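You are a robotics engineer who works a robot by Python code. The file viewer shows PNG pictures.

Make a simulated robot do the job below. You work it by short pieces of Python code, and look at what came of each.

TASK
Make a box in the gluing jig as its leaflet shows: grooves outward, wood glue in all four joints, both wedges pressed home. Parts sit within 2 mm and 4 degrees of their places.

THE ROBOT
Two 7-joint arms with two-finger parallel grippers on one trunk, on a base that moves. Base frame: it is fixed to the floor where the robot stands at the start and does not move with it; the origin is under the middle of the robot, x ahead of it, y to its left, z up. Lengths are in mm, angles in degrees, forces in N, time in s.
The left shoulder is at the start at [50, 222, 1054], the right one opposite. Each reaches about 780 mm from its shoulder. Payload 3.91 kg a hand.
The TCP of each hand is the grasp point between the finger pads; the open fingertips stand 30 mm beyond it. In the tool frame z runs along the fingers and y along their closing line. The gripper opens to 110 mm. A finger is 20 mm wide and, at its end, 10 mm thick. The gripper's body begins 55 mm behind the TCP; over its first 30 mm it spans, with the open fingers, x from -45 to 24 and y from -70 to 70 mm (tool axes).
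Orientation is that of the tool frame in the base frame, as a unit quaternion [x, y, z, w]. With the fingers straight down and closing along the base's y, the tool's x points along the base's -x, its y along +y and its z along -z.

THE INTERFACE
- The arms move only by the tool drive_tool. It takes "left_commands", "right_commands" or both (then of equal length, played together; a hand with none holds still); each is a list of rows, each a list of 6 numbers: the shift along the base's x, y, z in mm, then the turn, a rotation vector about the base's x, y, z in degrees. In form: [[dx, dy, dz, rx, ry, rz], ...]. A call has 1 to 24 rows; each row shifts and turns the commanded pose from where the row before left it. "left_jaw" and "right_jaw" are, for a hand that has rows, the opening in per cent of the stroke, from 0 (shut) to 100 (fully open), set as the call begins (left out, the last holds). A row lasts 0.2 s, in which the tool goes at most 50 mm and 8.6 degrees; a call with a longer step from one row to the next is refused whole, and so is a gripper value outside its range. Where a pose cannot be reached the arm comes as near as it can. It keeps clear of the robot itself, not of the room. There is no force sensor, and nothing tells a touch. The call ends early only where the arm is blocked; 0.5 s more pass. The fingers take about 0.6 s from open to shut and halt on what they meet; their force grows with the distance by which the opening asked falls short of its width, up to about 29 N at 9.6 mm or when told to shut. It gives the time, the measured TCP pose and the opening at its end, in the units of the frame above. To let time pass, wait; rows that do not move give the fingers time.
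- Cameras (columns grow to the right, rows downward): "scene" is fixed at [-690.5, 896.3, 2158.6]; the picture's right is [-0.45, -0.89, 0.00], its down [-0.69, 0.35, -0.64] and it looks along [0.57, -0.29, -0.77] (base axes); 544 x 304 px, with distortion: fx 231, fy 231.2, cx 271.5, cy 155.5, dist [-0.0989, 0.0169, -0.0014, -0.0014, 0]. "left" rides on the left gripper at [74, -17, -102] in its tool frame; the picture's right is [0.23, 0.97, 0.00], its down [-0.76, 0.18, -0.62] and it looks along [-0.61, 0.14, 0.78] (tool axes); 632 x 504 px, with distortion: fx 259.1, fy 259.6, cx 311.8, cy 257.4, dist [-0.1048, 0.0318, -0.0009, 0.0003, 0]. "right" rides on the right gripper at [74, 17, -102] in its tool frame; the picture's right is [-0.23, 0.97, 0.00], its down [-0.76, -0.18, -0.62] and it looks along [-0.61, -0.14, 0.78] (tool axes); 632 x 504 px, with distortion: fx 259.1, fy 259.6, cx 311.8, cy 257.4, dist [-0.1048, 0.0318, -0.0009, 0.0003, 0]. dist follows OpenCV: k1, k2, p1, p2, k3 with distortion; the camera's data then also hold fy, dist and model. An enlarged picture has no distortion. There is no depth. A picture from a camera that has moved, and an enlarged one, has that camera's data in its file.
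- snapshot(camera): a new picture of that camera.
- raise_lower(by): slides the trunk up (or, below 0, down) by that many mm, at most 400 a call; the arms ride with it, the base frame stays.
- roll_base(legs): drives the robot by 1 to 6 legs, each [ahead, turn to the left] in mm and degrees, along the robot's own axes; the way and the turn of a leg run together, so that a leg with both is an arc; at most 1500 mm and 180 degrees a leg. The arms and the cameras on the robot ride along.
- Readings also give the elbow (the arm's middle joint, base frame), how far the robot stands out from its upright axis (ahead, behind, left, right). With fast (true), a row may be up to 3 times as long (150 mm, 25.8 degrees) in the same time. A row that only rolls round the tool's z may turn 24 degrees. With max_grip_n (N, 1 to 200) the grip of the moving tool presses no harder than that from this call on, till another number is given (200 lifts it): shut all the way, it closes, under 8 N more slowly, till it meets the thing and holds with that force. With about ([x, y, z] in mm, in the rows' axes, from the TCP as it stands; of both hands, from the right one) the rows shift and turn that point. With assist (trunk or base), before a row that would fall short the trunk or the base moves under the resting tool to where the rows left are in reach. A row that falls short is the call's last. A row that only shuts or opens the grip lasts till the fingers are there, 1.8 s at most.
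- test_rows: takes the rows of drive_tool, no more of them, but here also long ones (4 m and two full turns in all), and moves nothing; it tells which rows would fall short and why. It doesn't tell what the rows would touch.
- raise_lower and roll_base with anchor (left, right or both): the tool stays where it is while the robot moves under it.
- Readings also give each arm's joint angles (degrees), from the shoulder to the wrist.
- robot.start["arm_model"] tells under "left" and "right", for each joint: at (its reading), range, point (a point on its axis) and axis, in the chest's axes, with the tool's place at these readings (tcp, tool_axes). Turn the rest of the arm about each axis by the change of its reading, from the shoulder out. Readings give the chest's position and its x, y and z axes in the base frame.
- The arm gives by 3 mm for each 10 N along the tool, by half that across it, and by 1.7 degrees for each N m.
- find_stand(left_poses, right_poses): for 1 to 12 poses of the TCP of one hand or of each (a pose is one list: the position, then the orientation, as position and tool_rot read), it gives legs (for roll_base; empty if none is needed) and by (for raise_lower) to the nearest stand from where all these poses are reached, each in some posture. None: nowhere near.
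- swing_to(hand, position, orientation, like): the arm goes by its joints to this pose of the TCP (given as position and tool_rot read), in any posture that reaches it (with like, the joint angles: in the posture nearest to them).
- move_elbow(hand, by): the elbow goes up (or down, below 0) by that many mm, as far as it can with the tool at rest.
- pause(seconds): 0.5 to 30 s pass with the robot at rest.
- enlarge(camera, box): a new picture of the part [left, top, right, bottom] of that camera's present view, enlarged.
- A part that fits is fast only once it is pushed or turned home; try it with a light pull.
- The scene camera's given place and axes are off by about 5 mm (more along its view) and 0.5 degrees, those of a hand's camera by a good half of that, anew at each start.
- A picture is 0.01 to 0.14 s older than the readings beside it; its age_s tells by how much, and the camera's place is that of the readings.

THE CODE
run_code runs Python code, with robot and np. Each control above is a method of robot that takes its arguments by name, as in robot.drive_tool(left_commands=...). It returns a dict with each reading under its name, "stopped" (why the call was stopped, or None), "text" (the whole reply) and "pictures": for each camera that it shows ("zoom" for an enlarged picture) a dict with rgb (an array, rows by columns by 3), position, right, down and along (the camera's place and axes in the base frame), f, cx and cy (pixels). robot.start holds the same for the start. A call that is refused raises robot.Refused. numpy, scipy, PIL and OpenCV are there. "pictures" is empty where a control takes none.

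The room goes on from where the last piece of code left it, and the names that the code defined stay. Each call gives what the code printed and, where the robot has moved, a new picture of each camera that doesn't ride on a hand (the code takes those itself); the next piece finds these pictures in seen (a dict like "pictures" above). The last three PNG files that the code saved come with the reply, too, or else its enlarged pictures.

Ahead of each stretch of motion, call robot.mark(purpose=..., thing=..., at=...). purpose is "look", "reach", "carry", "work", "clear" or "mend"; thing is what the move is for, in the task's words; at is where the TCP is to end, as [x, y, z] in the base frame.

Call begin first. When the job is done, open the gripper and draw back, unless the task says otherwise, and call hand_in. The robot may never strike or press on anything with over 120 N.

Request:
begin()

```text
The code runs in /workdir/runs/start0.
t: 0.0
left_position: [404.0, 18.4, 1216.4]
left_tool_rot: [0.001, 1.0, 0.0, -0.001]
left_gripper_width: 110.1
left_joint angles: [137.1, 4.4, -94.5, 54.6, -49.0, 115.2, -122.3]
left_elbow: [251.7, 225.3, 1271.8]
right_position: [350.0, -306.5, 1251.5]
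right_tool_rot: [0.0, 1.0, 0.001, 0.0]
right_gripper_width: 110.1
right_joint angles: [-8.9, 146.7, 34.9, 72.2, -36.2, 115.2, -161.5]
right_elbow: [103.8, -375.3, 1302.8]
trunk travel left (down, up): [-296.0, 186.0]
robot x, y, heading: [2.3, 0.2, -0.2]
stands out: [450.0, 293.0, 293.0, 447.0]
chest position: [0.3, 0.6, 1055.3]
chest axes: [[1.0, 0.0, 0.0], [0.0, 1.0, 0.0], [0.0, 0.0, 1.0]]
at 0 s; pictures: scene
```

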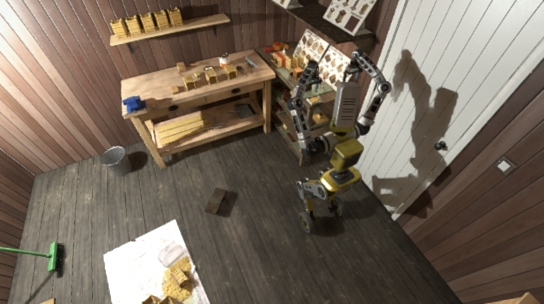

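```python
from PIL import Image
import cv2
print(robot.start.keys())
print(robot.start['text'])
print(robot.start['arm_model'])
p=robot.start['pictures']['scene']
print({k:v for k,v in p.items() if k!='rgb'})
z=robot.enlarge(camera='scene',box=[160,40,270,110])
print(z['text'])
Image.fromarray(z['pictures']['zoom']['rgb']).save('z1.png')
for c in ['left','right']:
    s=robot.snapshot(camera=c)
    Image.fromarray(s['pictures'][c]['rgb']).save(c+'.png')
    print({k:v for k,v in s['pictures'][c].items() if k!='rgb'})
```

```text
dict_keys(['stopped', 'text', 't', 'left_position', 'left_tool_rot', 'left_gripper_width', 'left_joint angles', 'left_elbow', 'right_position', 'right_tool_rot', 'right_gripper_width', 'right_joint angles', 'right_elbow', 'trunk travel left (down, up)', 'robot x, y, heading', 'stands out', 'chest position', 'chest axes', 'pictures', 'arm_model'])
t: 0.0
left_position: [404.0, 18.4, 1216.4]
left_tool_rot: [0.001, 1.0, 0.0, -0.001]
left_gripper_width: 110.1
left_joint angles: [137.1, 4.4, -94.5, 54.6, -49.0, 115.2, -122.3]
left_elbow: [251.7, 225.3, 1271.8]
right_position: [350.0, -306.5, 1251.5]
right_tool_rot: [0.0, 1.0, 0.001, 0.0]
right_gripper_width: 110.1
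right_joint angles: [-8.9, 146.7, 34.9, 72.2, -36.2, 115.2, -161.5]
right_elbow: [103.8, -375.3, 1302.8]
trunk travel left (down, up): [-296.0, 186.0]
robot x, y, heading: [2.3, 0.2, -0.2]
stands out: [450.0, 293.0, 293.0, 447.0]
chest position: [0.3, 0.6, 1055.3]
chest axes: [[1.0, 0.0, 0.0], [0.0, 1.0, 0.0], [0.0, 0.0, 1.0]]
{'left': {'at': [137.11, 4.45, -94.54, 54.6, -49.0, 115.16, -122.26], 'range': [[-66.0, 170.0], [-23.0, 147.0], [-147.0, 147.0], [2.0, 144.0], [-164.0, 164.0], [-115.0, 115.0], [-172.0, 172.0]], 'point': [[50.0, 157.8, 0.0], [50.0, 222.2, 0.0], [110.6, 229.2, 65.2], [254.2, 225.5, 217.4], [308.5, 167.7, 268.5], [403.1, 17.8, 351.8], [403.1, 17.8, 296.8]], 'axis': [[0.0, -1.0, 0.0], [-0.7326, 0.0, 0.6806], [-0.6786, -0.0776, -0.7304], [0.7262, 0.0789, -0.683], [-0.4832, 0.7652, -0.4254], [0.8455, 0.534, 0.0001], [-0.0002, 0.0002, 1.0]], 'slides': [False, False, False, False, False, False, False], 'tcp': [403.1, 17.8, 161.8], 'tool_axes': [[-1.0, -0.0002, -0.0002], [-0.0002, 1.0, -0.0002], [0.0002, -0.0002, -1.0]]}, 'right': {'at': [-8.9, 146.67, 34.92, 72.21, -36.16, 115.16, -161.46], 'range': [[-66.0, 170.0], [-23.0, 147.0], [-147.0, 147.0], [2.0, 144.0], [-164.0, 164.0], [-115.0, 115.0], [-172.0, 172.0]], 'point': [[50.0, -157.8, 0.0], [50.0, -222.2, 0.0], [61.5, -271.3, 73.7], [105.6, -376.2, 249.3], [181.9, -363.1, 303.3], [349.7, -306.8, 387.0], [349.8, -306.7, 332.0]], 'axis': [[0.0, -1.0, 0.0], [-0.988, 0.0, 0.1547], [0.1293, -0.5494, 0.8255], [-0.4958, 0.6851, 0.5337], [0.8572, 0.2874, 0.4273], [-0.318, 0.9481, 0.0002], [0.0022, 0.001, -1.0]], 'slides': [False, False, False, False, False, False, False], 'tcp': [350.1, -306.6, 197.0], 'tool_axes': [[-1.0, 0.0, -0.0022], [0.0, 1.0, 0.001], [0.0022, 0.001, -1.0]]}}
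{'position': array([-690.5,  896.3, 2158.6]), 'right': array([-0.4547, -0.8907,  0.    ]), 'down': array([-0.6854,  0.3499, -0.6386]), 'along': array([ 0.5688, -0.2904, -0.7695]), 'f': 231.0, 'cx': 271.5, 'cy': 155.5, 'fy': 231.2, 'dist': array([-0.0989,  0.0169, -0.0014, -0.0014,  0.    ]), 'model': 'radial', 'age_s': 0.052}
4.09 times; it has an f, cx and cy of its own
{'position': array([3.2950e+02, 6.0000e-01, 1.3184e+03]), 'right': array([-2.268e-01,  9.740e-01, -4.000e-04]), 'down': array([0.7615, 0.1776, 0.6232]), 'along': array([ 0.6071,  0.141 , -0.782 ]), 'f': 259.1, 'cx': 311.8, 'cy': 257.4, 'fy': 259.6, 'dist': array([-0.1048,  0.0318, -0.0009,  0.0003,  0.    ]), 'model': 'radial', 'age_s': 0.027}
{'position': array([ 276.2, -289.9, 1353.3]), 'right': array([2.253e-01, 9.743e-01, 6.000e-04]), 'down': array([ 0.761 , -0.1764,  0.6244]), 'along': array([ 0.6085, -0.1401, -0.7811]), 'f': 259.1, 'cx': 311.8, 'cy': 257.4, 'fy': 259.6, 'dist': array([-0.1048,  0.0318, -0.0009,  0.0003,  0.    ]), 'model': 'radial', 'age_s': 0.034}
at 0 s; pictures: z1.png, left.png, right.png
```

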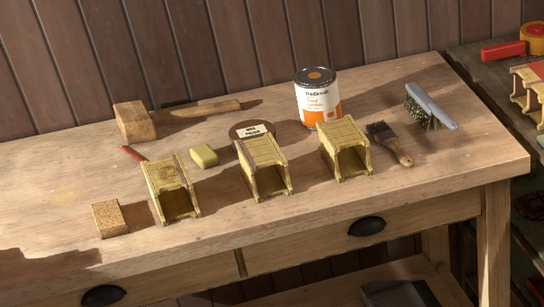

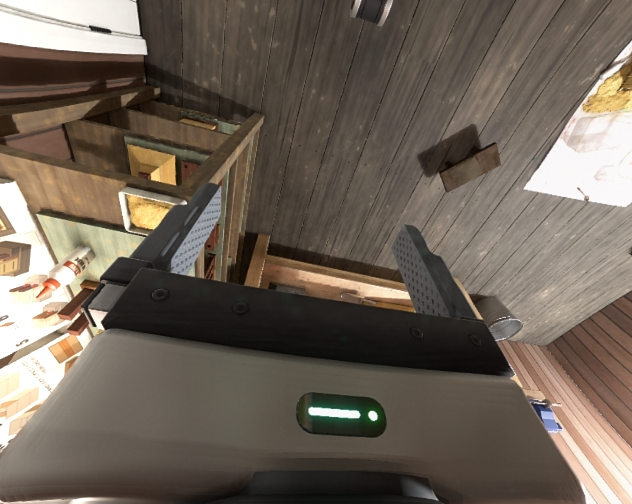

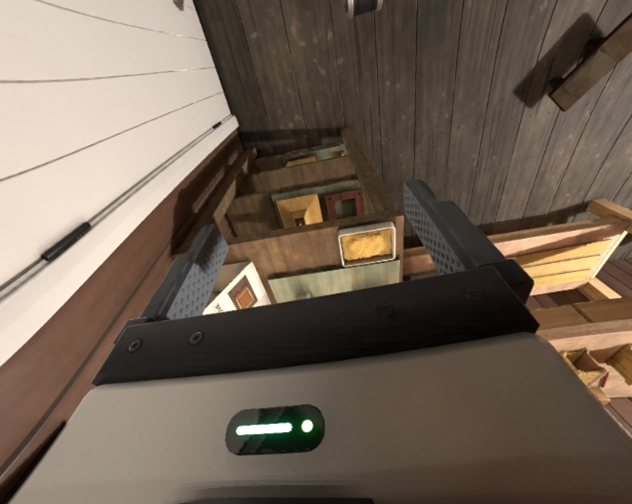

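```python
z=robot.enlarge(camera='scene',box=[260,20,370,110])
Image.fromarray(z['pictures']['zoom']['rgb']).save('z1.png')
print(z['pictures']['zoom']['rgb'].shape)
z=robot.enlarge(camera='scene',box=[270,25,360,85])
Image.fromarray(z['pictures']['zoom']['rgb']).resize((1088,726),Image.LANCZOS).save('z2.png')
print(z['pictures']['zoom']['rgb'].shape)
z=robot.enlarge(camera='left',box=[0,170,200,450])
Image.fromarray(z['pictures']['zoom']['rgb']).save('z3.png')
```

```text
(307, 544, 3)
(307, 544, 3)
at 0 s; pictures: z1.png, z2.png, z3.png
```

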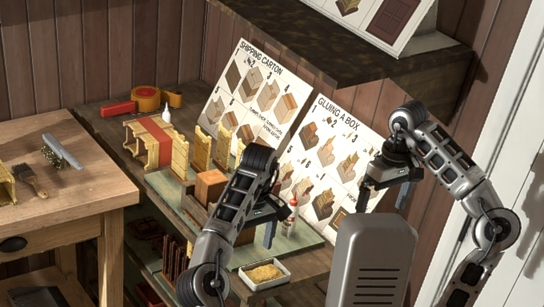

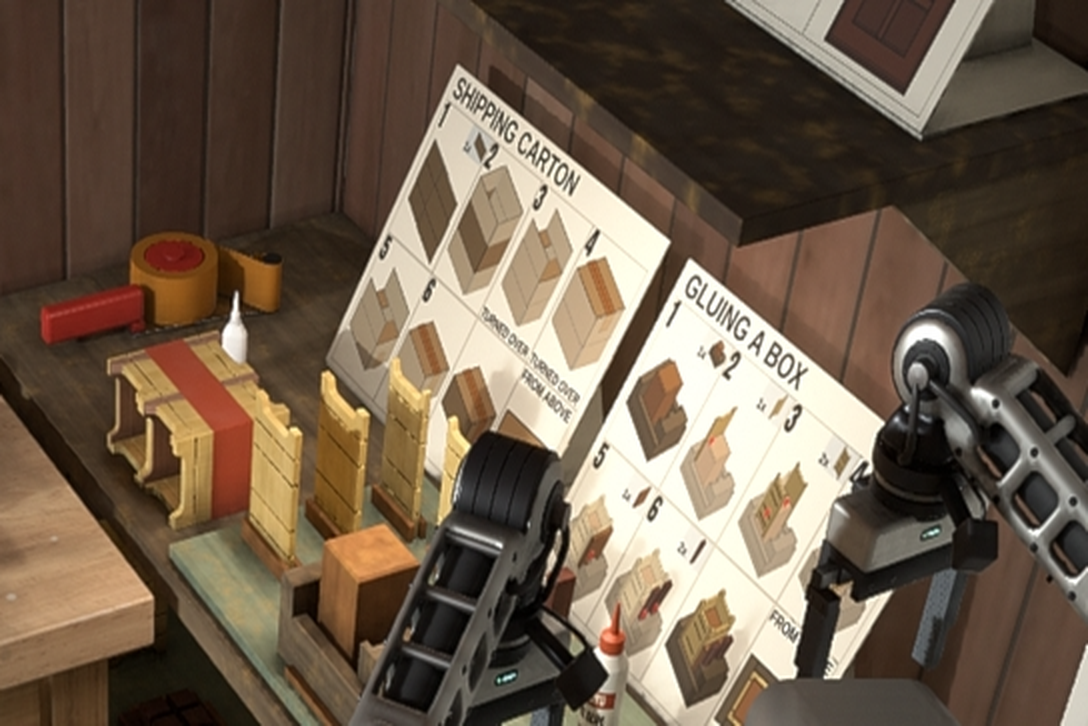

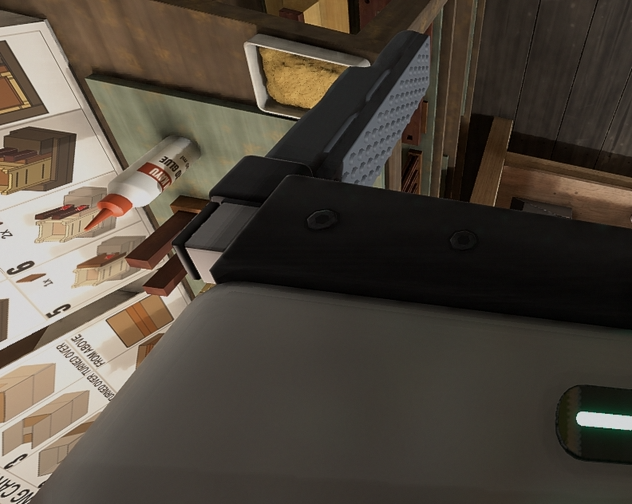

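```python
from scipy.spatial.transform import Rotation as R
import json, pickle, time
def ray(p,uv):
    uv=np.array(uv,float).reshape(-1,2)
    fy=p.get('fy',p['f'])
    if p.get('dist') is not None and np.any(np.array(p['dist'])!=0):
        K=np.array([[p['f'],0,p['cx']],[0,fy,p['cy']],[0,0,1.]])
        n=cv2.undistortPointsIter(uv.reshape(-1,1,2),K,np.array(p['dist'],float),None,None,(cv2.TERM_CRITERIA_COUNT|cv2.TERM_CRITERIA_EPS,100,1e-10)).reshape(-1,2)
    else:
        n=np.c_[(uv[:,0]-p['cx'])/p['f'],(uv[:,1]-p['cy'])/fy]
    d=n[:,:1]*p['right']+n[:,1:]*p['down']+p['along']
    d/=np.linalg.norm(d,axis=1,keepdims=True)
    return d if len(d)>1 else d[0]
def proj(p,P):
    P=np.array(P,float).reshape(-1,3)-p['position']
    c=np.c_[P@p['right'],P@p['down'],P@p['along']]
    x=c[:,0]/c[:,2];y=c[:,1]/c[:,2]
    if p.get('dist') is not None:
        k1,k2,p1,p2,k3=p['dist'];r2=x*x+y*y;k=1+k1*r2+k2*r2**2+k3*r2**3
        x,y=x*k+2*p1*x*y+p2*(r2+2*x*x),y*k+p1*(r2+2*y*y)+2*p2*x*y
    o=np.c_[p['f']*x+p['cx'],p.get('fy',p['f'])*y+p['cy']]
    return o if len(o)>1 else o[0]
def onz(p,uv,z):
    d=ray(p,uv); return p['position']+d*((z-p['position'][2])/d[...,2])[...,None] if d.ndim>1 else p['position']+d*(z-p['position'][2])/d[2]
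def tri(obs):
    A=np.zeros((3,3));b=np.zeros(3)
    for p,uv in obs:
        d=ray(p,uv);M=np.eye(3)-np.outer(d,d);A+=M;b+=M@p['position']
    X=np.linalg.solve(A,b)
    return X.round(1),[round(float(np.linalg.norm(np.cross(X-p['position'],ray(p,uv)))),1) for p,uv in obs]
PICS={}
def zoom(cam,box,name,scale=1):
    p=robot.enlarge(camera=cam,box=[int(b) for b in box])['pictures']['zoom']
    if scale!=1:
        h,w=p['rgb'].shape[:2]
        p=dict(p);p['rgb']=np.array(Image.fromarray(p['rgb']).resize((int(w*scale),int(h*scale)),Image.LANCZOS))
        p['f']*=scale
        if 'fy' in p:p['fy']*=scale
        p['cx']=(p['cx']+.5)*scale-.5;p['cy']=(p['cy']+.5)*scale-.5
    PICS[name]=p;Image.fromarray(p['rgb']).save(name+'.png');return p
def snap(cam,name):
    p=robot.snapshot(camera=cam)['pictures'][cam];PICS[name]=p;Image.fromarray(p['rgb']).save(name+'.png');return p
a=zoom('scene',[270,55,360,105],'s0',2)
b=zoom('left',[0,170,200,450],'l0')
print({k:v for k,v in a.items() if k!='rgb'})
c=zoom('scene',[300,25,390,75],'s1',2)
```

```text
{'position': array([-690.5,  896.3, 2158.6]), 'right': array([-0.4547, -0.8907,  0.    ]), 'down': array([-0.6854,  0.3499, -0.6386]), 'along': array([ 0.5688, -0.2904, -0.7695]), 'f': 2675.4, 'cx': 22.3, 'cy': 1201.5, 'age_s': 0.052}
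at 0 s; pictures: s0.png, l0.png, s1.png
```

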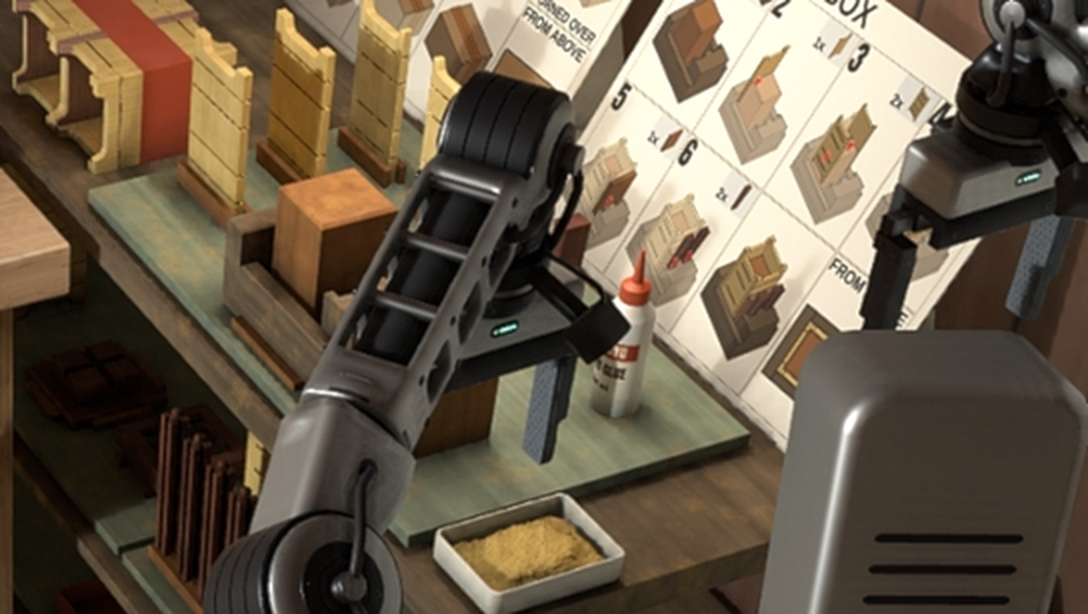

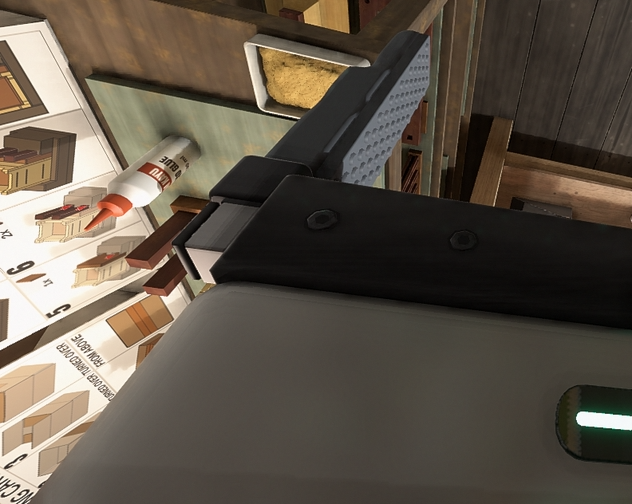

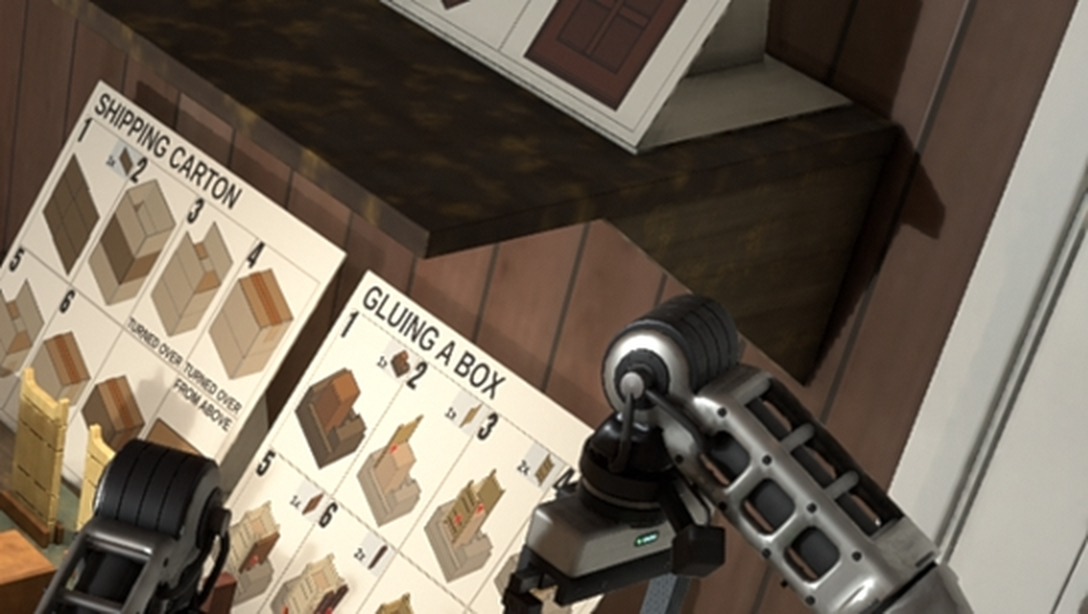

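```python
s0=PICS['s0'];l0=PICS['l0'];s1=PICS['s1']
print('tip',tri([(s0,(643,252)),(l0,(85,230))]))
print('mat corner',tri([(s0,(749,435)),(l0,(86,78))]))
print('tray',tri([(s0,(624,556)),(l0,(256,35))]))
print('tray',tri([(s0,(562,492)),(l0,(245,42))]))
z=tri([(s0,(749,435)),(l0,(86,78))])[0][2]
for n,uv in dict(matBR=(749,435),matFR=(405,538),matFL=(88,190),jigF=(228,300),holder1=(180,180),holder2=(258,160),holder3=(340,143),bottle=(614,405),caul=(490,438)).items():
    print(n,onz(s0,uv,z).round())
s=zoom('scene',[240,0,400,170],'s2',2)
s=zoom('scene',[260,70,400,240],'s3',2)
```

```text
tip (array([ 687.2, -328.5, 1088.5]), [11.5, 11.5])
mat corner (array([ 603.2, -380.8,  979.4]), [3.7, 3.7])
tray (array([ 548.7, -241.9,  950.2]), [8.1, 8.1])
tray (array([ 463.8, -120.9, 1107.1]), [26.2, 26.2])
matBR [ 600. -375.  979.]
matFR [610. -77. 979.]
matFL [1133.  -96.  979.]
jigF [ 936. -118.  979.]
holder1 [1112. -173.  979.]
holder2 [1110. -247.  979.]
holder3 [1103. -323.  979.]
bottle [ 678. -308.  979.]
caul [ 685. -200.  979.]
at 0 s; pictures: s2.png, s3.png
```

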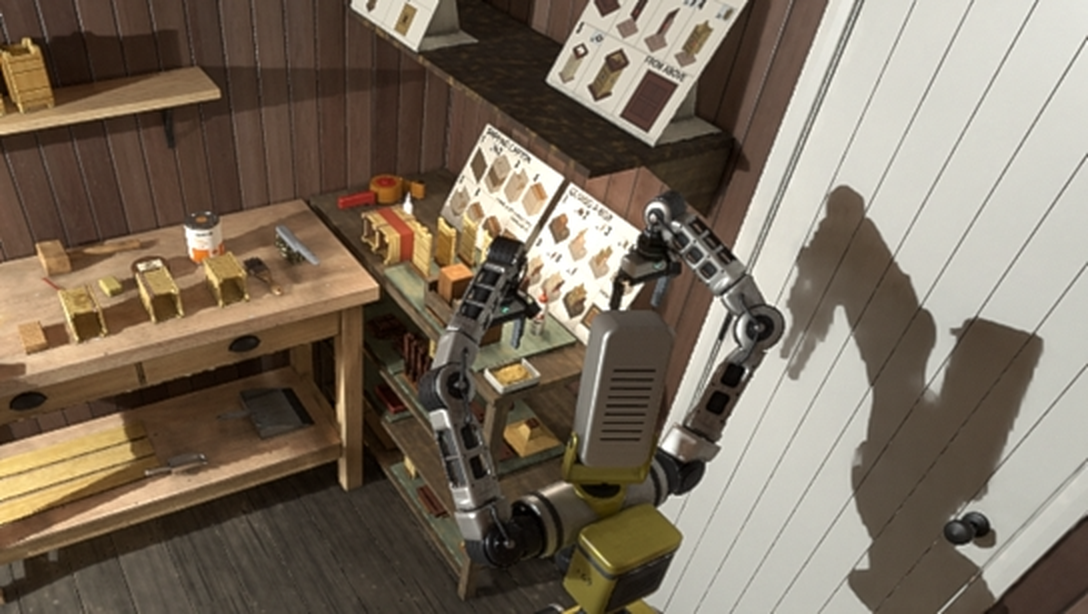

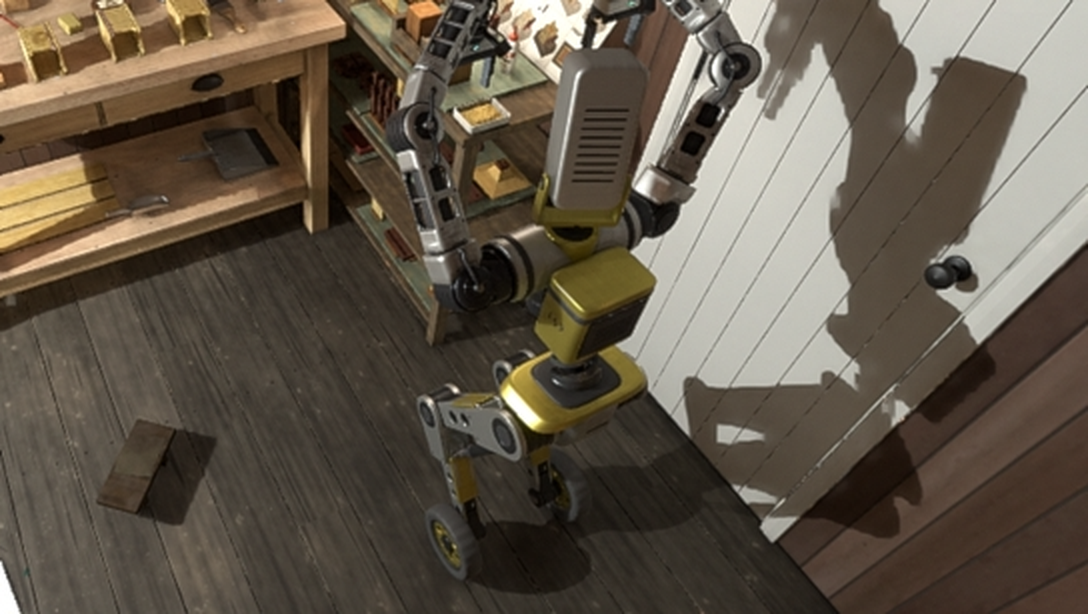

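```python
s2=PICS['s2'];s3=PICS['s3']
for n,uv in dict(benchleg=(316,233),benchlegL=(304,232),benchlegR=(328,228),shelfleg=(436,345),obj1=(98,503),obj2=(138,513),obj3=(176,430),obj4=(137,420),wheelL=(456,578),wheelR=(568,520),wall1=(640,385),wall2=(765,530)).items():
    print(n,onz(s3,uv,0).round())
for z in (850,900,950):
  print(z,[ (n,onz(s2,uv,z).round()) for n,uv in dict(benchC=(378,288),benchB=(302,200),benchL=(0,377)).items()])
for z in (950,970):
  print(z,[ (n,onz(s2,uv,z).round()) for n,uv in dict(shelfFR=(497,398),shelfFL=(312,200),shelfBL=(440,165)).items()])
for z in (1400,1500,1600):
  print(z,[ (n,onz(s2,uv,z).round()) for n,uv in dict(upFR=(590,168),upBR=(732,137),upFL=(350,15)).items()])
sc=robot.start['pictures']['scene']
for uv in [(175,220),(104,253),(210,304)]: print(onz(sc,uv,0).round())
# floor map
def ortho(p,z,x0,x1,y0,y1,s):
    xs=np.arange(x1,x0,-s);ys=np.arange(y1,y0,-s)
    X,Y=np.meshgrid(xs,ys,indexing='ij')
    uv=proj(p,np.c_[X.ravel(),Y.ravel(),np.full(X.size,z)]).reshape(X.shape+(2,)).astype(np.float32)
    return cv2.remap(p['rgb'],uv[...,0],uv[...,1],cv2.INTER_CUBIC)
Image.fromarray(ortho(sc,0,-600,2000,-700,1900,3)).save('o.png')
```

```text
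benchleg [1265.  -37.    0.]
benchlegL [1.291e+03 1.000e+00 0.000e+00]
benchlegR [1268.  -90.    0.]
shelfleg [ 600. -162.    0.]
obj1 [ 556. 1026.    0.]
obj2 [473. 931.   0.]
obj3 [686. 737.   0.]
obj4 [776. 834.   0.]
wheelL [-108.  214.    0.]
wheelR [-112. -166.    0.]
wall1 [ 159. -668.    0.]
wall2 [-392. -649.    0.]
850 [('benchC', array([1249., -138.,  850.])), ('benchB', array([1887., -165.,  850.])), ('benchL', array([1322.,  990.,  850.]))]
900 [('benchC', array([1175.,  -99.,  900.])), ('benchB', array([1789., -125.,  900.])), ('benchL', array([1245.,  986.,  900.]))]
950 [('benchC', array([1101.,  -59.,  950.])), ('benchB', array([1690.,  -84.,  950.])), ('benchL', array([1168.,  983.,  950.]))]
950 [('shelfFR', array([527., -89., 950.])), ('shelfFL', array([1675., -114.,  950.])), ('shelfBL', array([1709., -624.,  950.]))]
970 [('shelfFR', array([507., -72., 970.])), ('shelfFL', array([1636.,  -97.,  970.])), ('shelfBL', array([1669., -599.,  970.]))]
1400 [('upFR', array([ 653., -344., 1400.])), ('upBR', array([ 633., -739., 1400.])), ('upFL', array([1839., -342., 1400.]))]
1500 [('upFR', array([ 476., -180., 1500.])), ('upBR', array([ 459., -524., 1500.])), ('upFL', array([1505., -179., 1500.]))]
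1600 [('upFR', array([ 299.,  -17., 1600.])), ('upBR', array([ 284., -308., 1600.])), ('upFL', array([1172.,  -16., 1600.]))]
[ 595. 1329.    0.]
[ 555. 2038.    0.]
[-273. 1247.    0.]
at 0 s; pictures: o.png
```

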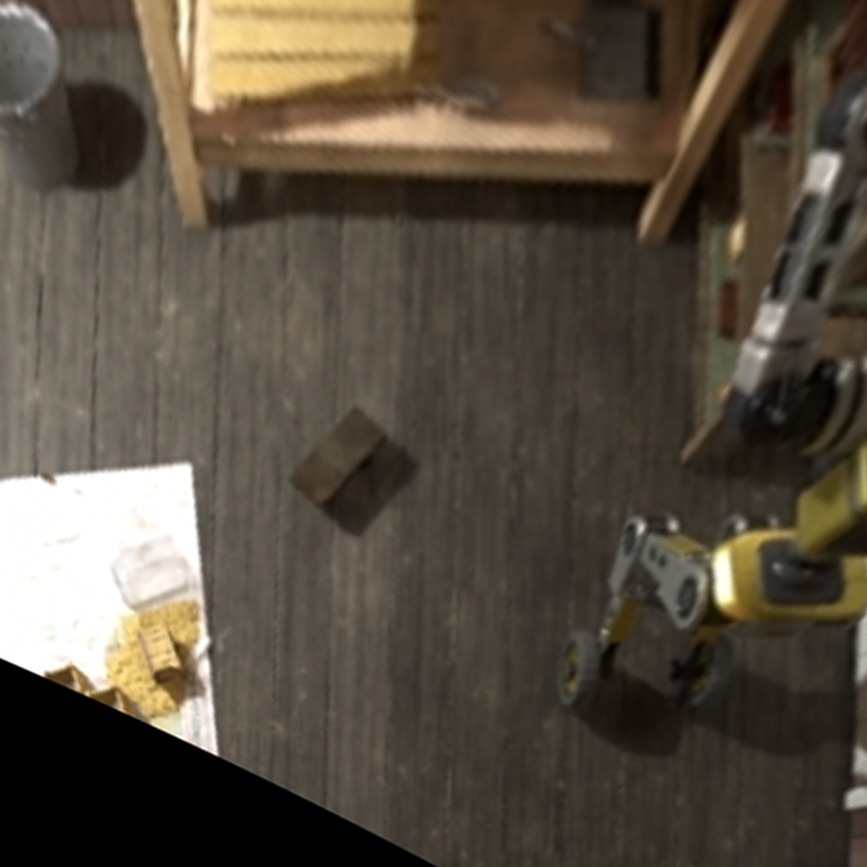

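```python
r0=zoom('right',[200,170,420,330],'r0',1.5)
l1=zoom('left',[60,90,280,280],'l1',1.5)
l2=zoom('left',[400,90,560,220],'l2',1)
```

```text
at 0 s; pictures: r0.png, l1.png, l2.png
```

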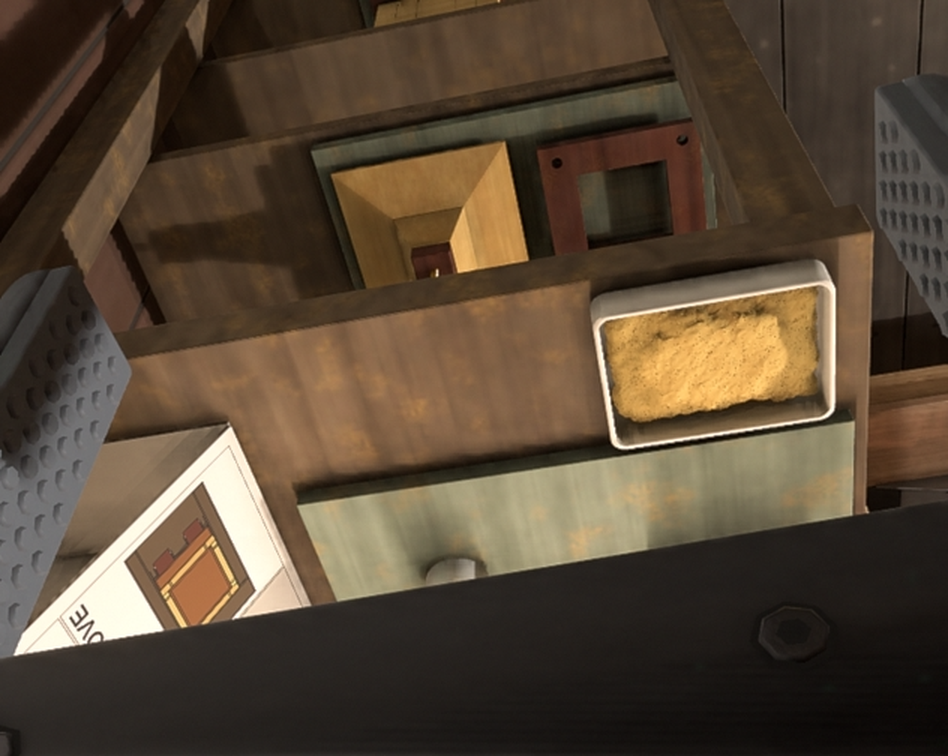

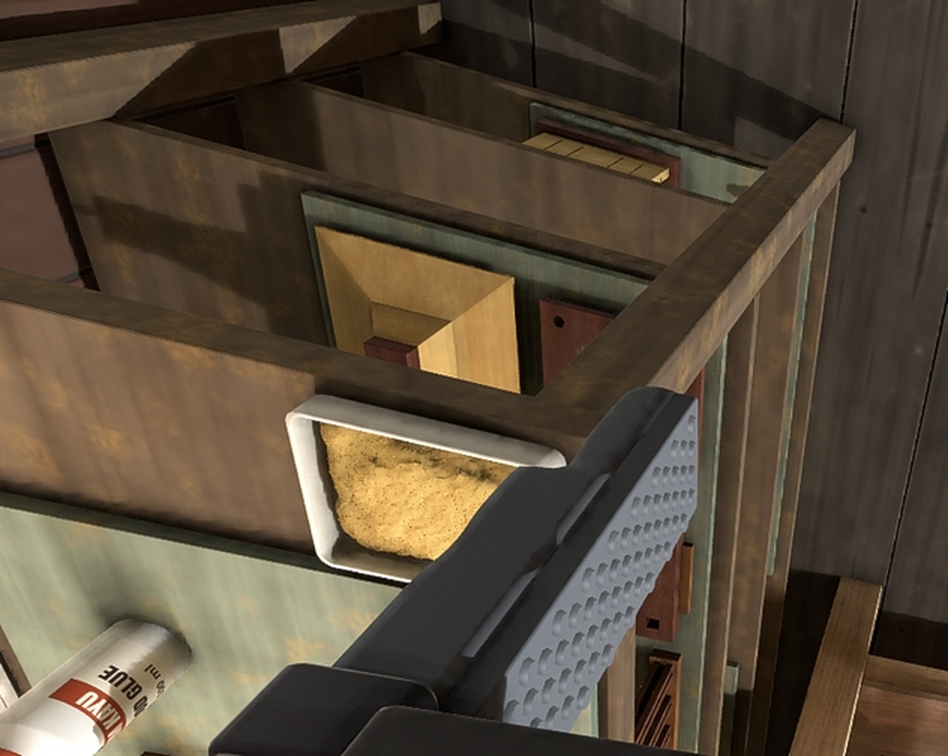

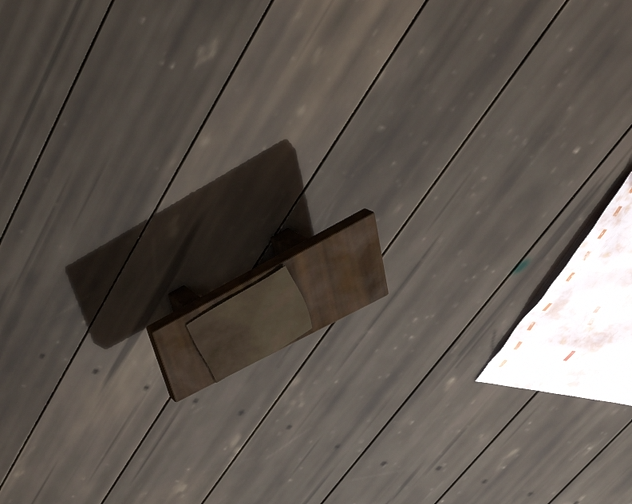

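```python
print('mat BR',tri([(s0,(749,435)),(l0,(86,78)),(r0,(299,503))]))
print('mat FR',tri([(s0,(405,538)),(r0,(854,421))]))
print('tray',tri([(s0,(624,556)),(l1,(288,416)),(r0,(593,320))]))
print('stool',tri([(s3,(98,503)),(l2,(387,293))]),tri([(s3,(138,508)),(l2,(374,211))]),tri([(s3,(176,428)),(l2,(147,329))]),tri([(s3,(137,420)),(l2,(175,401))]))
print('leg',tri([(s3,(436,345)),(l1,(855,128))]))
z=tri([(s0,(749,435)),(l0,(86,78)),(r0,(299,503))])[0][2]
for n,uv in dict(matBR=(749,435),matFR=(405,538),matFL=(88,190),jigF=(228,300),holder1=(180,180),holder2=(258,160),holder3=(340,143),bottle=(614,405),caul=(490,438)).items():
    print(n,onz(s0,uv,z).round())
print(onz(r0,(872,232),z-12).round())
```

```text
mat BR (array([ 694.6, -492.9,  880.4]), [16.9, 10.0, 7.1])
mat FR (array([ 722. , -166.9,  866.8]), [7.9, 7.9])
tray (array([ 603.3, -301.5,  884.8]), [15.3, 9.2, 7.0])
stool (array([ 509.2, 1018.6,   71.8]), [5.6, 5.6]) (array([426.3, 919.3,  92.6]), [11.4, 11.4]) (array([634.8, 734.4,  69.1]), [13.2, 13.2]) (array([720.8, 832.2,  65. ]), [10.5, 10.5])
leg (array([ 584.4, -160. ,   16.7]), [8.6, 8.6])
matBR [ 708. -482.  880.]
matFR [ 719. -159.  880.]
matFL [1287. -180.  880.]
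jigF [1073. -203.  880.]
holder1 [1264. -262.  880.]
holder2 [1262. -343.  880.]
holder3 [1253. -426.  880.]
bottle [ 793. -409.  880.]
caul [ 800. -292.  880.]
[ 586. -159.  868.]
at 0 s; pictures: none, as the robot has not moved
```

```python
def ony(p,uv,y):
    d=ray(p,uv);return p['position']+d*(y-p['position'][1])/d[1]
for y in (150,200,250): print('knee',ony(s3,(430,400),y).round(),'hip',ony(s3,(505,435),y).round(),'wheel',ony(s3,(447,545),y).round())
a=zoom('scene',[310,45,360,95],'lf',1)
print(a['rgb'].shape,a['f']/231)
a=zoom('scene',[300,44,390,95],'lf',1)
im=Image.fromarray(a['rgb']).crop((100,30,330,290)).resize((1035,1170),Image.LANCZOS);im.save('lf.png')
b=zoom('left',[0,170,80,370],'l3',1)
Image.fromarray(b['rgb']).rotate(180).resize((1264,1008),Image.LANCZOS).save('l3.png')
```

```text
knee [207. 150. 415.] hip [-63. 150. 644.] wheel [  16.  150. -106.]
knee [147. 200. 532.] hip [-105.  200.  746.] wheel [-31. 200.  46.]
knee [ 87. 250. 649.] hip [-147.  250.  847.] wheel [-78. 250. 198.]
(307, 544, 3) 5.739393939393939
at 0 s; pictures: lf.png, l3.png
```

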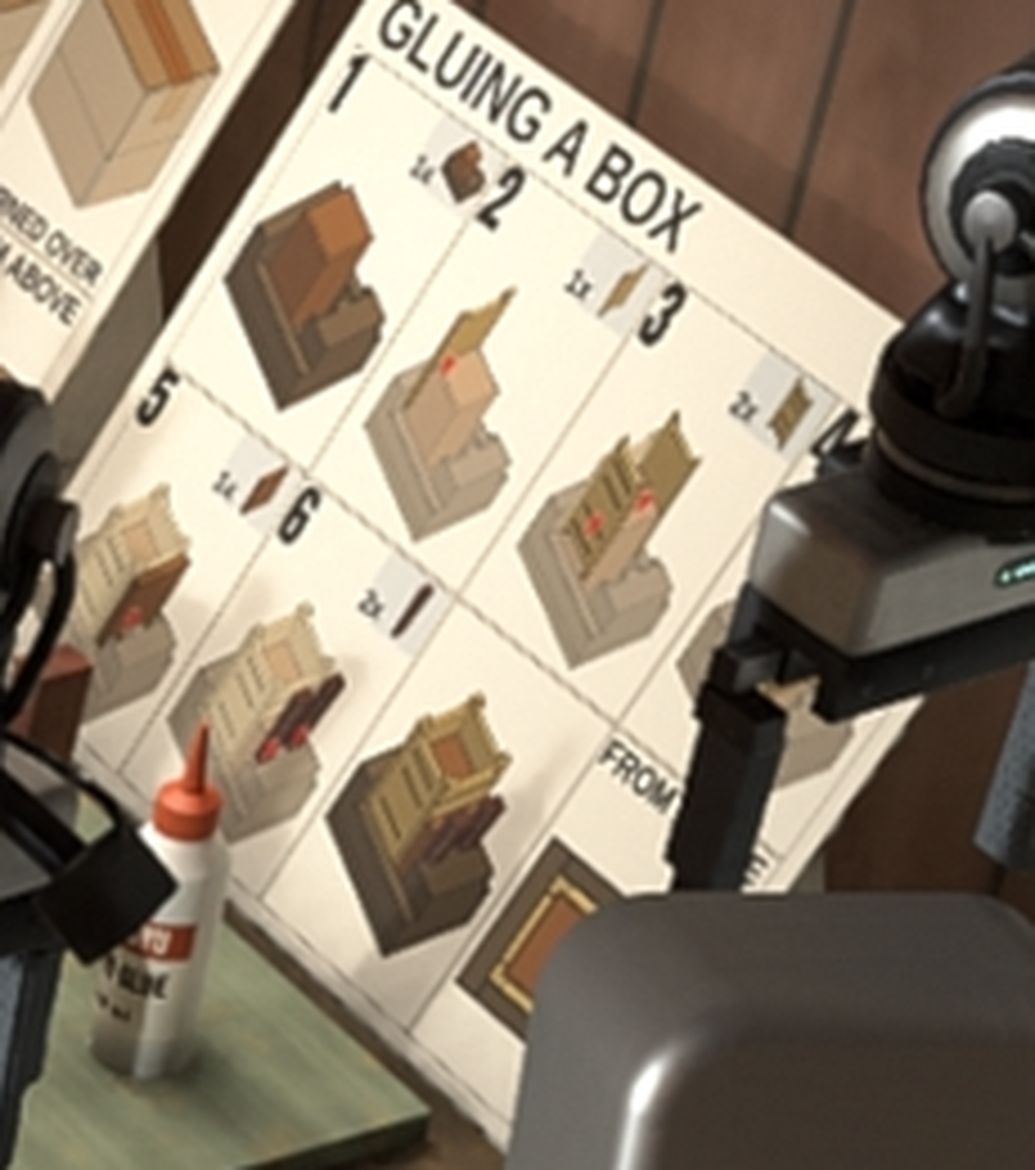

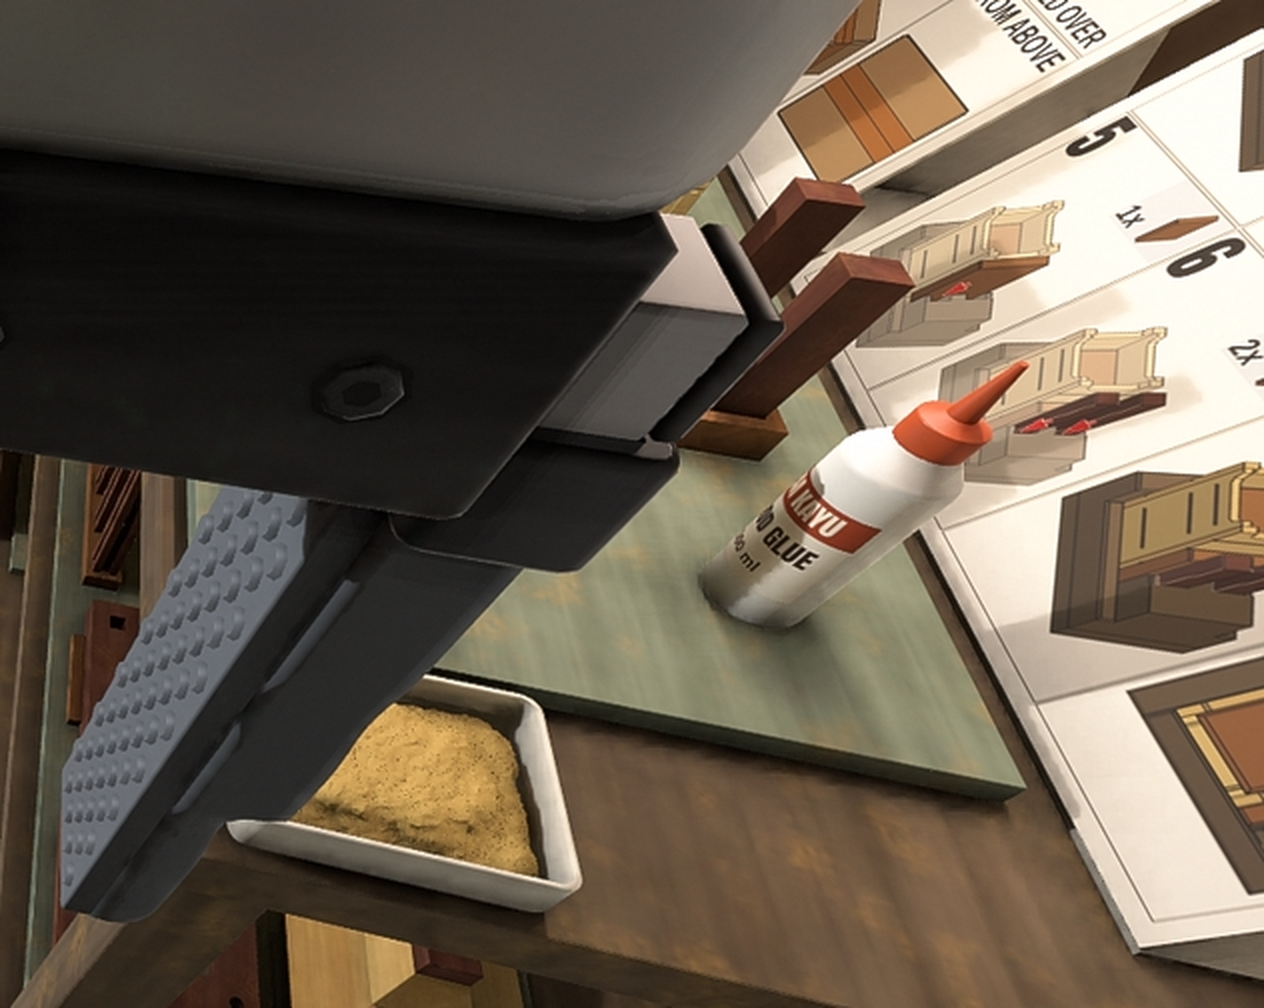

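```python
from scipy.optimize import least_squares
def sim(legs,st):
    x,y,h=st;h=np.radians(h);pts=[]
    for a,t in legs:
        t=np.radians(t)
        for i in range(50):
            x+=a/50*np.cos(h+t/100);y+=a/50*np.sin(h+t/100);h+=t/50;pts.append((x,y,np.degrees(h)))
    return np.array(pts)
st=robot.start['robot x, y, heading']
def mk(v): return [[200,v[0]],[v[1],0],[np.radians(v[0]+91.8)*150,-(v[0]+91.8)]]
sol=least_squares(lambda v:sim(mk(v),st)[-1][:2]-[900,225],[33,560])
legs=[[round(float(a),1),round(float(b),1)] for a,b in mk(sol.x)];print(legs,sim(legs,st)[-1])
robot.mark(purpose='reach',thing='gluing jig',at=[904,-179,1216])
r=robot.roll_base(legs=legs);print(r['text'])
snap('left','L1');snap('right','R1')
```

```text
[[200.0, 32.5], [565.5, 0.0], [325.4, -124.3]] [900.00209075 224.90563224 -92.        ]
t: 10.0
left_position: [912.6, -168.6, 1216.3]
left_tool_rot: [0.717, 0.697, 0.0, 0.0]
left_gripper_width: 110.1
left_joint angles: [137.1, 4.3, -94.5, 54.4, -49.1, 115.2, -122.3]
left_elbow: [1124.0, -22.8, 1272.1]
right_position: [591.9, -105.9, 1252.0]
right_tool_rot: [0.717, 0.697, 0.0, 0.002]
right_gripper_width: 110.1
right_joint angles: [-8.9, 146.7, 35.0, 72.2, -36.1, 115.1, -161.4]
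right_elbow: [530.9, 142.2, 1302.2]
trunk travel left (down, up): [-296.0, 186.0]
robot x, y, heading: [905.5, 233.8, -91.7]
stands out: [450.0, 293.0, 293.0, 447.0]
chest position: [907.1, 236.4, 1054.4]
chest axes: [[-0.0298, -0.9996, 0.0002], [0.9996, -0.0298, 0.0], [0.0, 0.0002, 1.0]]
cut short: leg 3
at 10 s; pictures: scene, L1.png, R1.png
```

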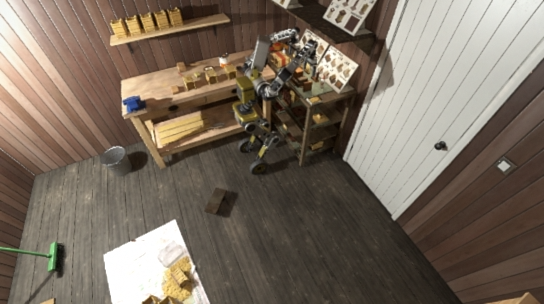

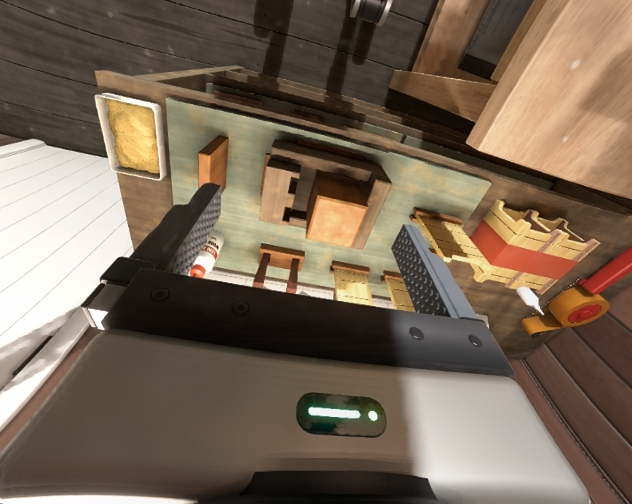

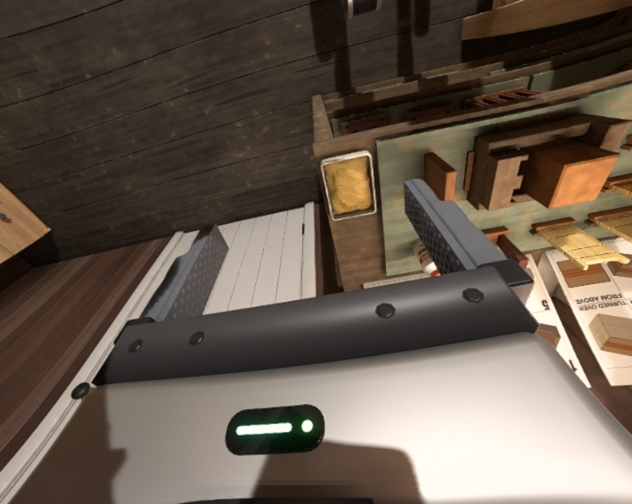

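```python
print(r['stopped'],[k for k in r])
zoom('left',[240,120,420,265],'L1a',2)
zoom('right',[450,100,632,245],'R1a',2)
a=zoom('scene',[300,44,390,95],'S1a',1)
Image.fromarray(a['rgb']).crop((100,30,400,307)).resize((1200,1108),Image.LANCZOS).save('S1a.png')
```

```text
None ['stopped', 'text', 't', 'left_position', 'left_tool_rot', 'left_gripper_width', 'left_joint angles', 'left_elbow', 'right_position', 'right_tool_rot', 'right_gripper_width', 'right_joint angles', 'right_elbow', 'trunk travel left (down, up)', 'robot x, y, heading', 'stands out', 'chest position', 'chest axes', 'cut short', 'pictures']
at 10 s; pictures: L1a.png, R1a.png, S1a.png
```

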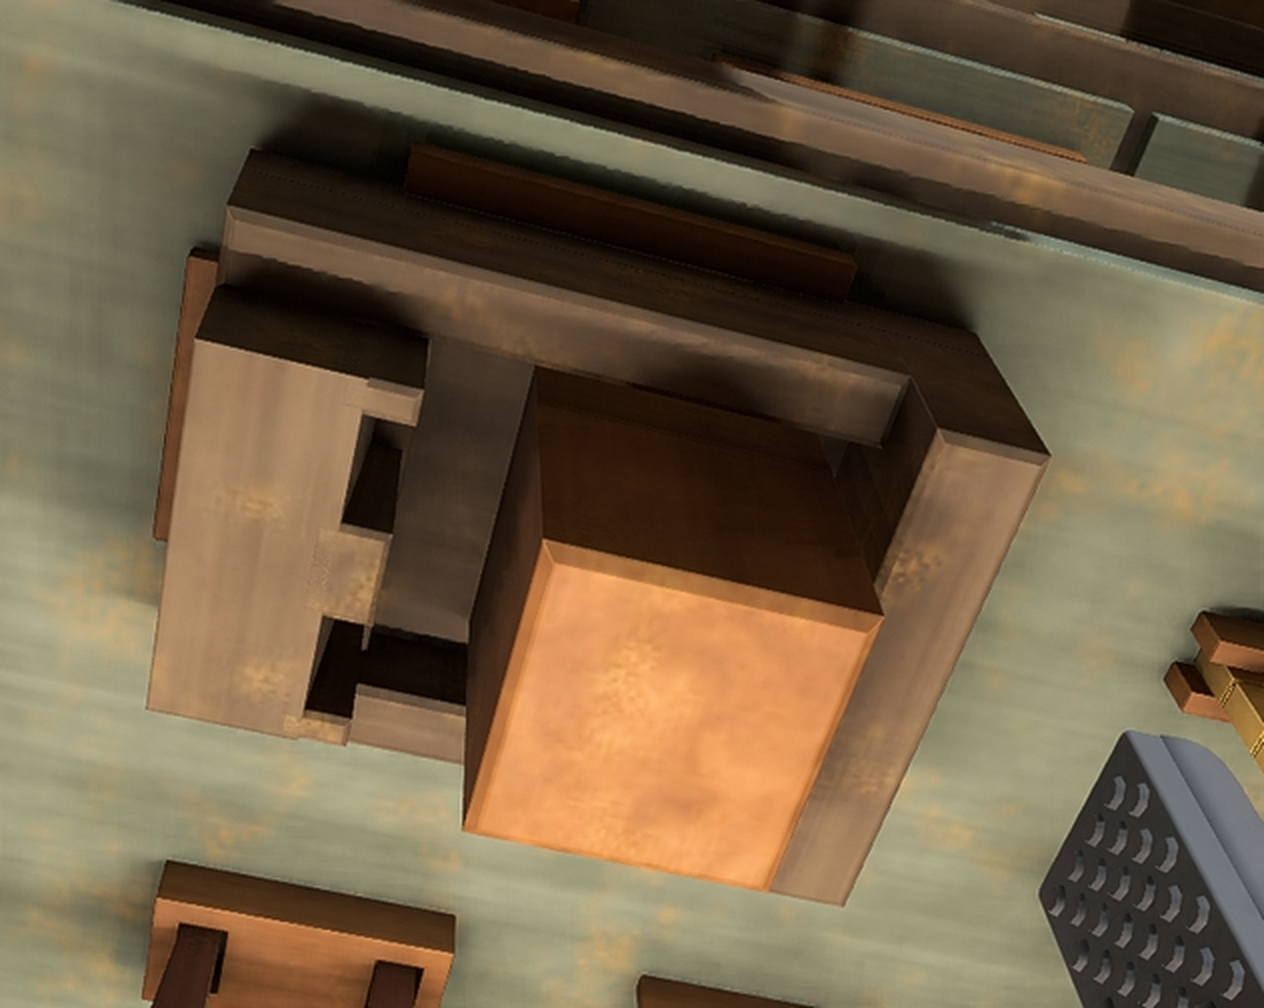

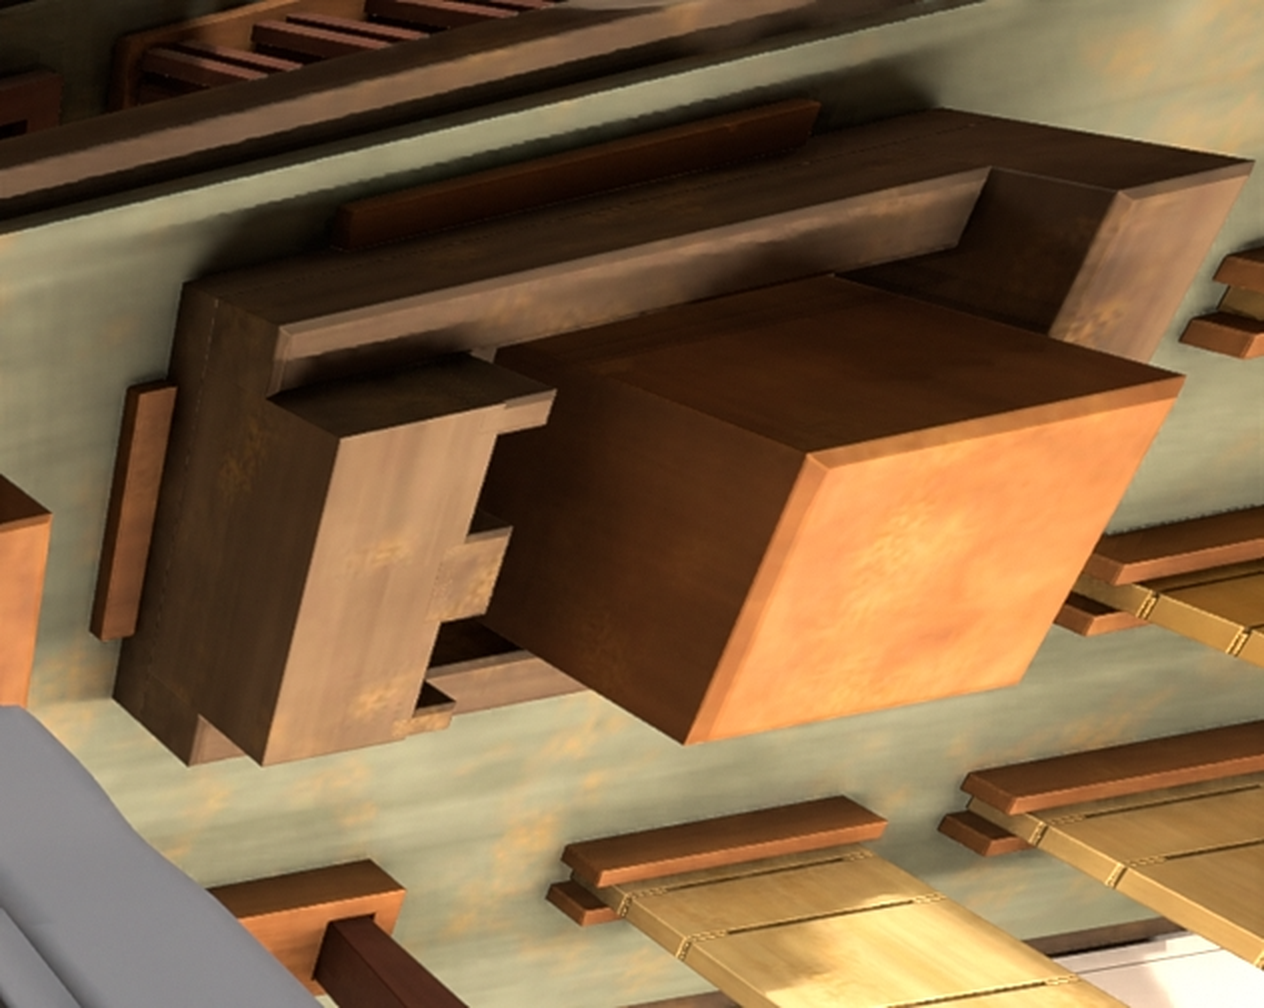

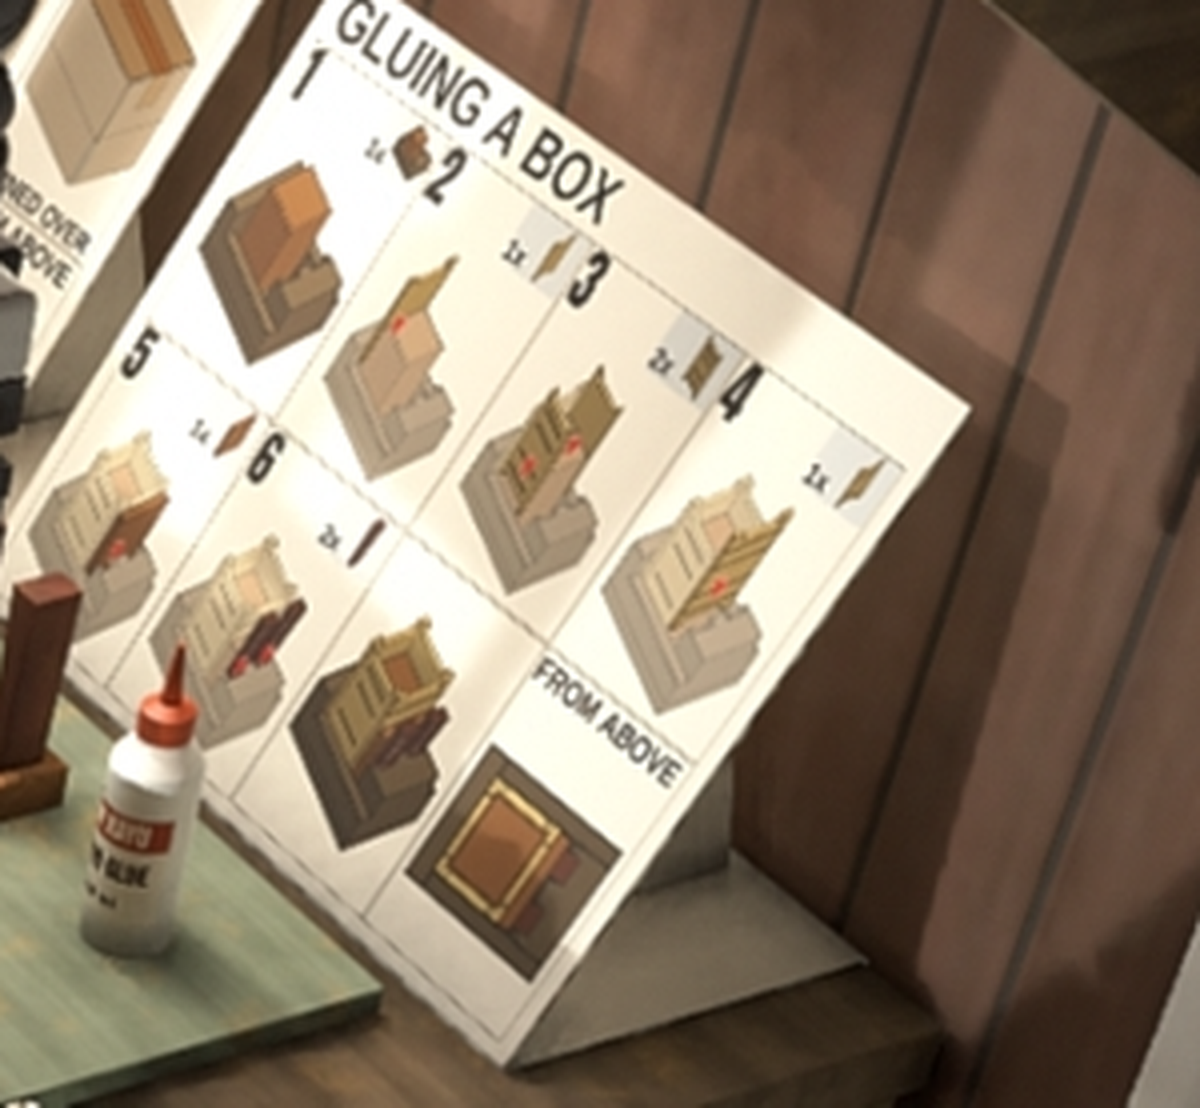

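```python
zoom('left',[320,190,500,335],'L1b',2)
zoom('right',[490,160,632,300],'R1b',2)
zoom('left',[450,170,620,320],'L1c',2)
```

```text
at 10 s; pictures: L1b.png, R1b.png, L1c.png
```

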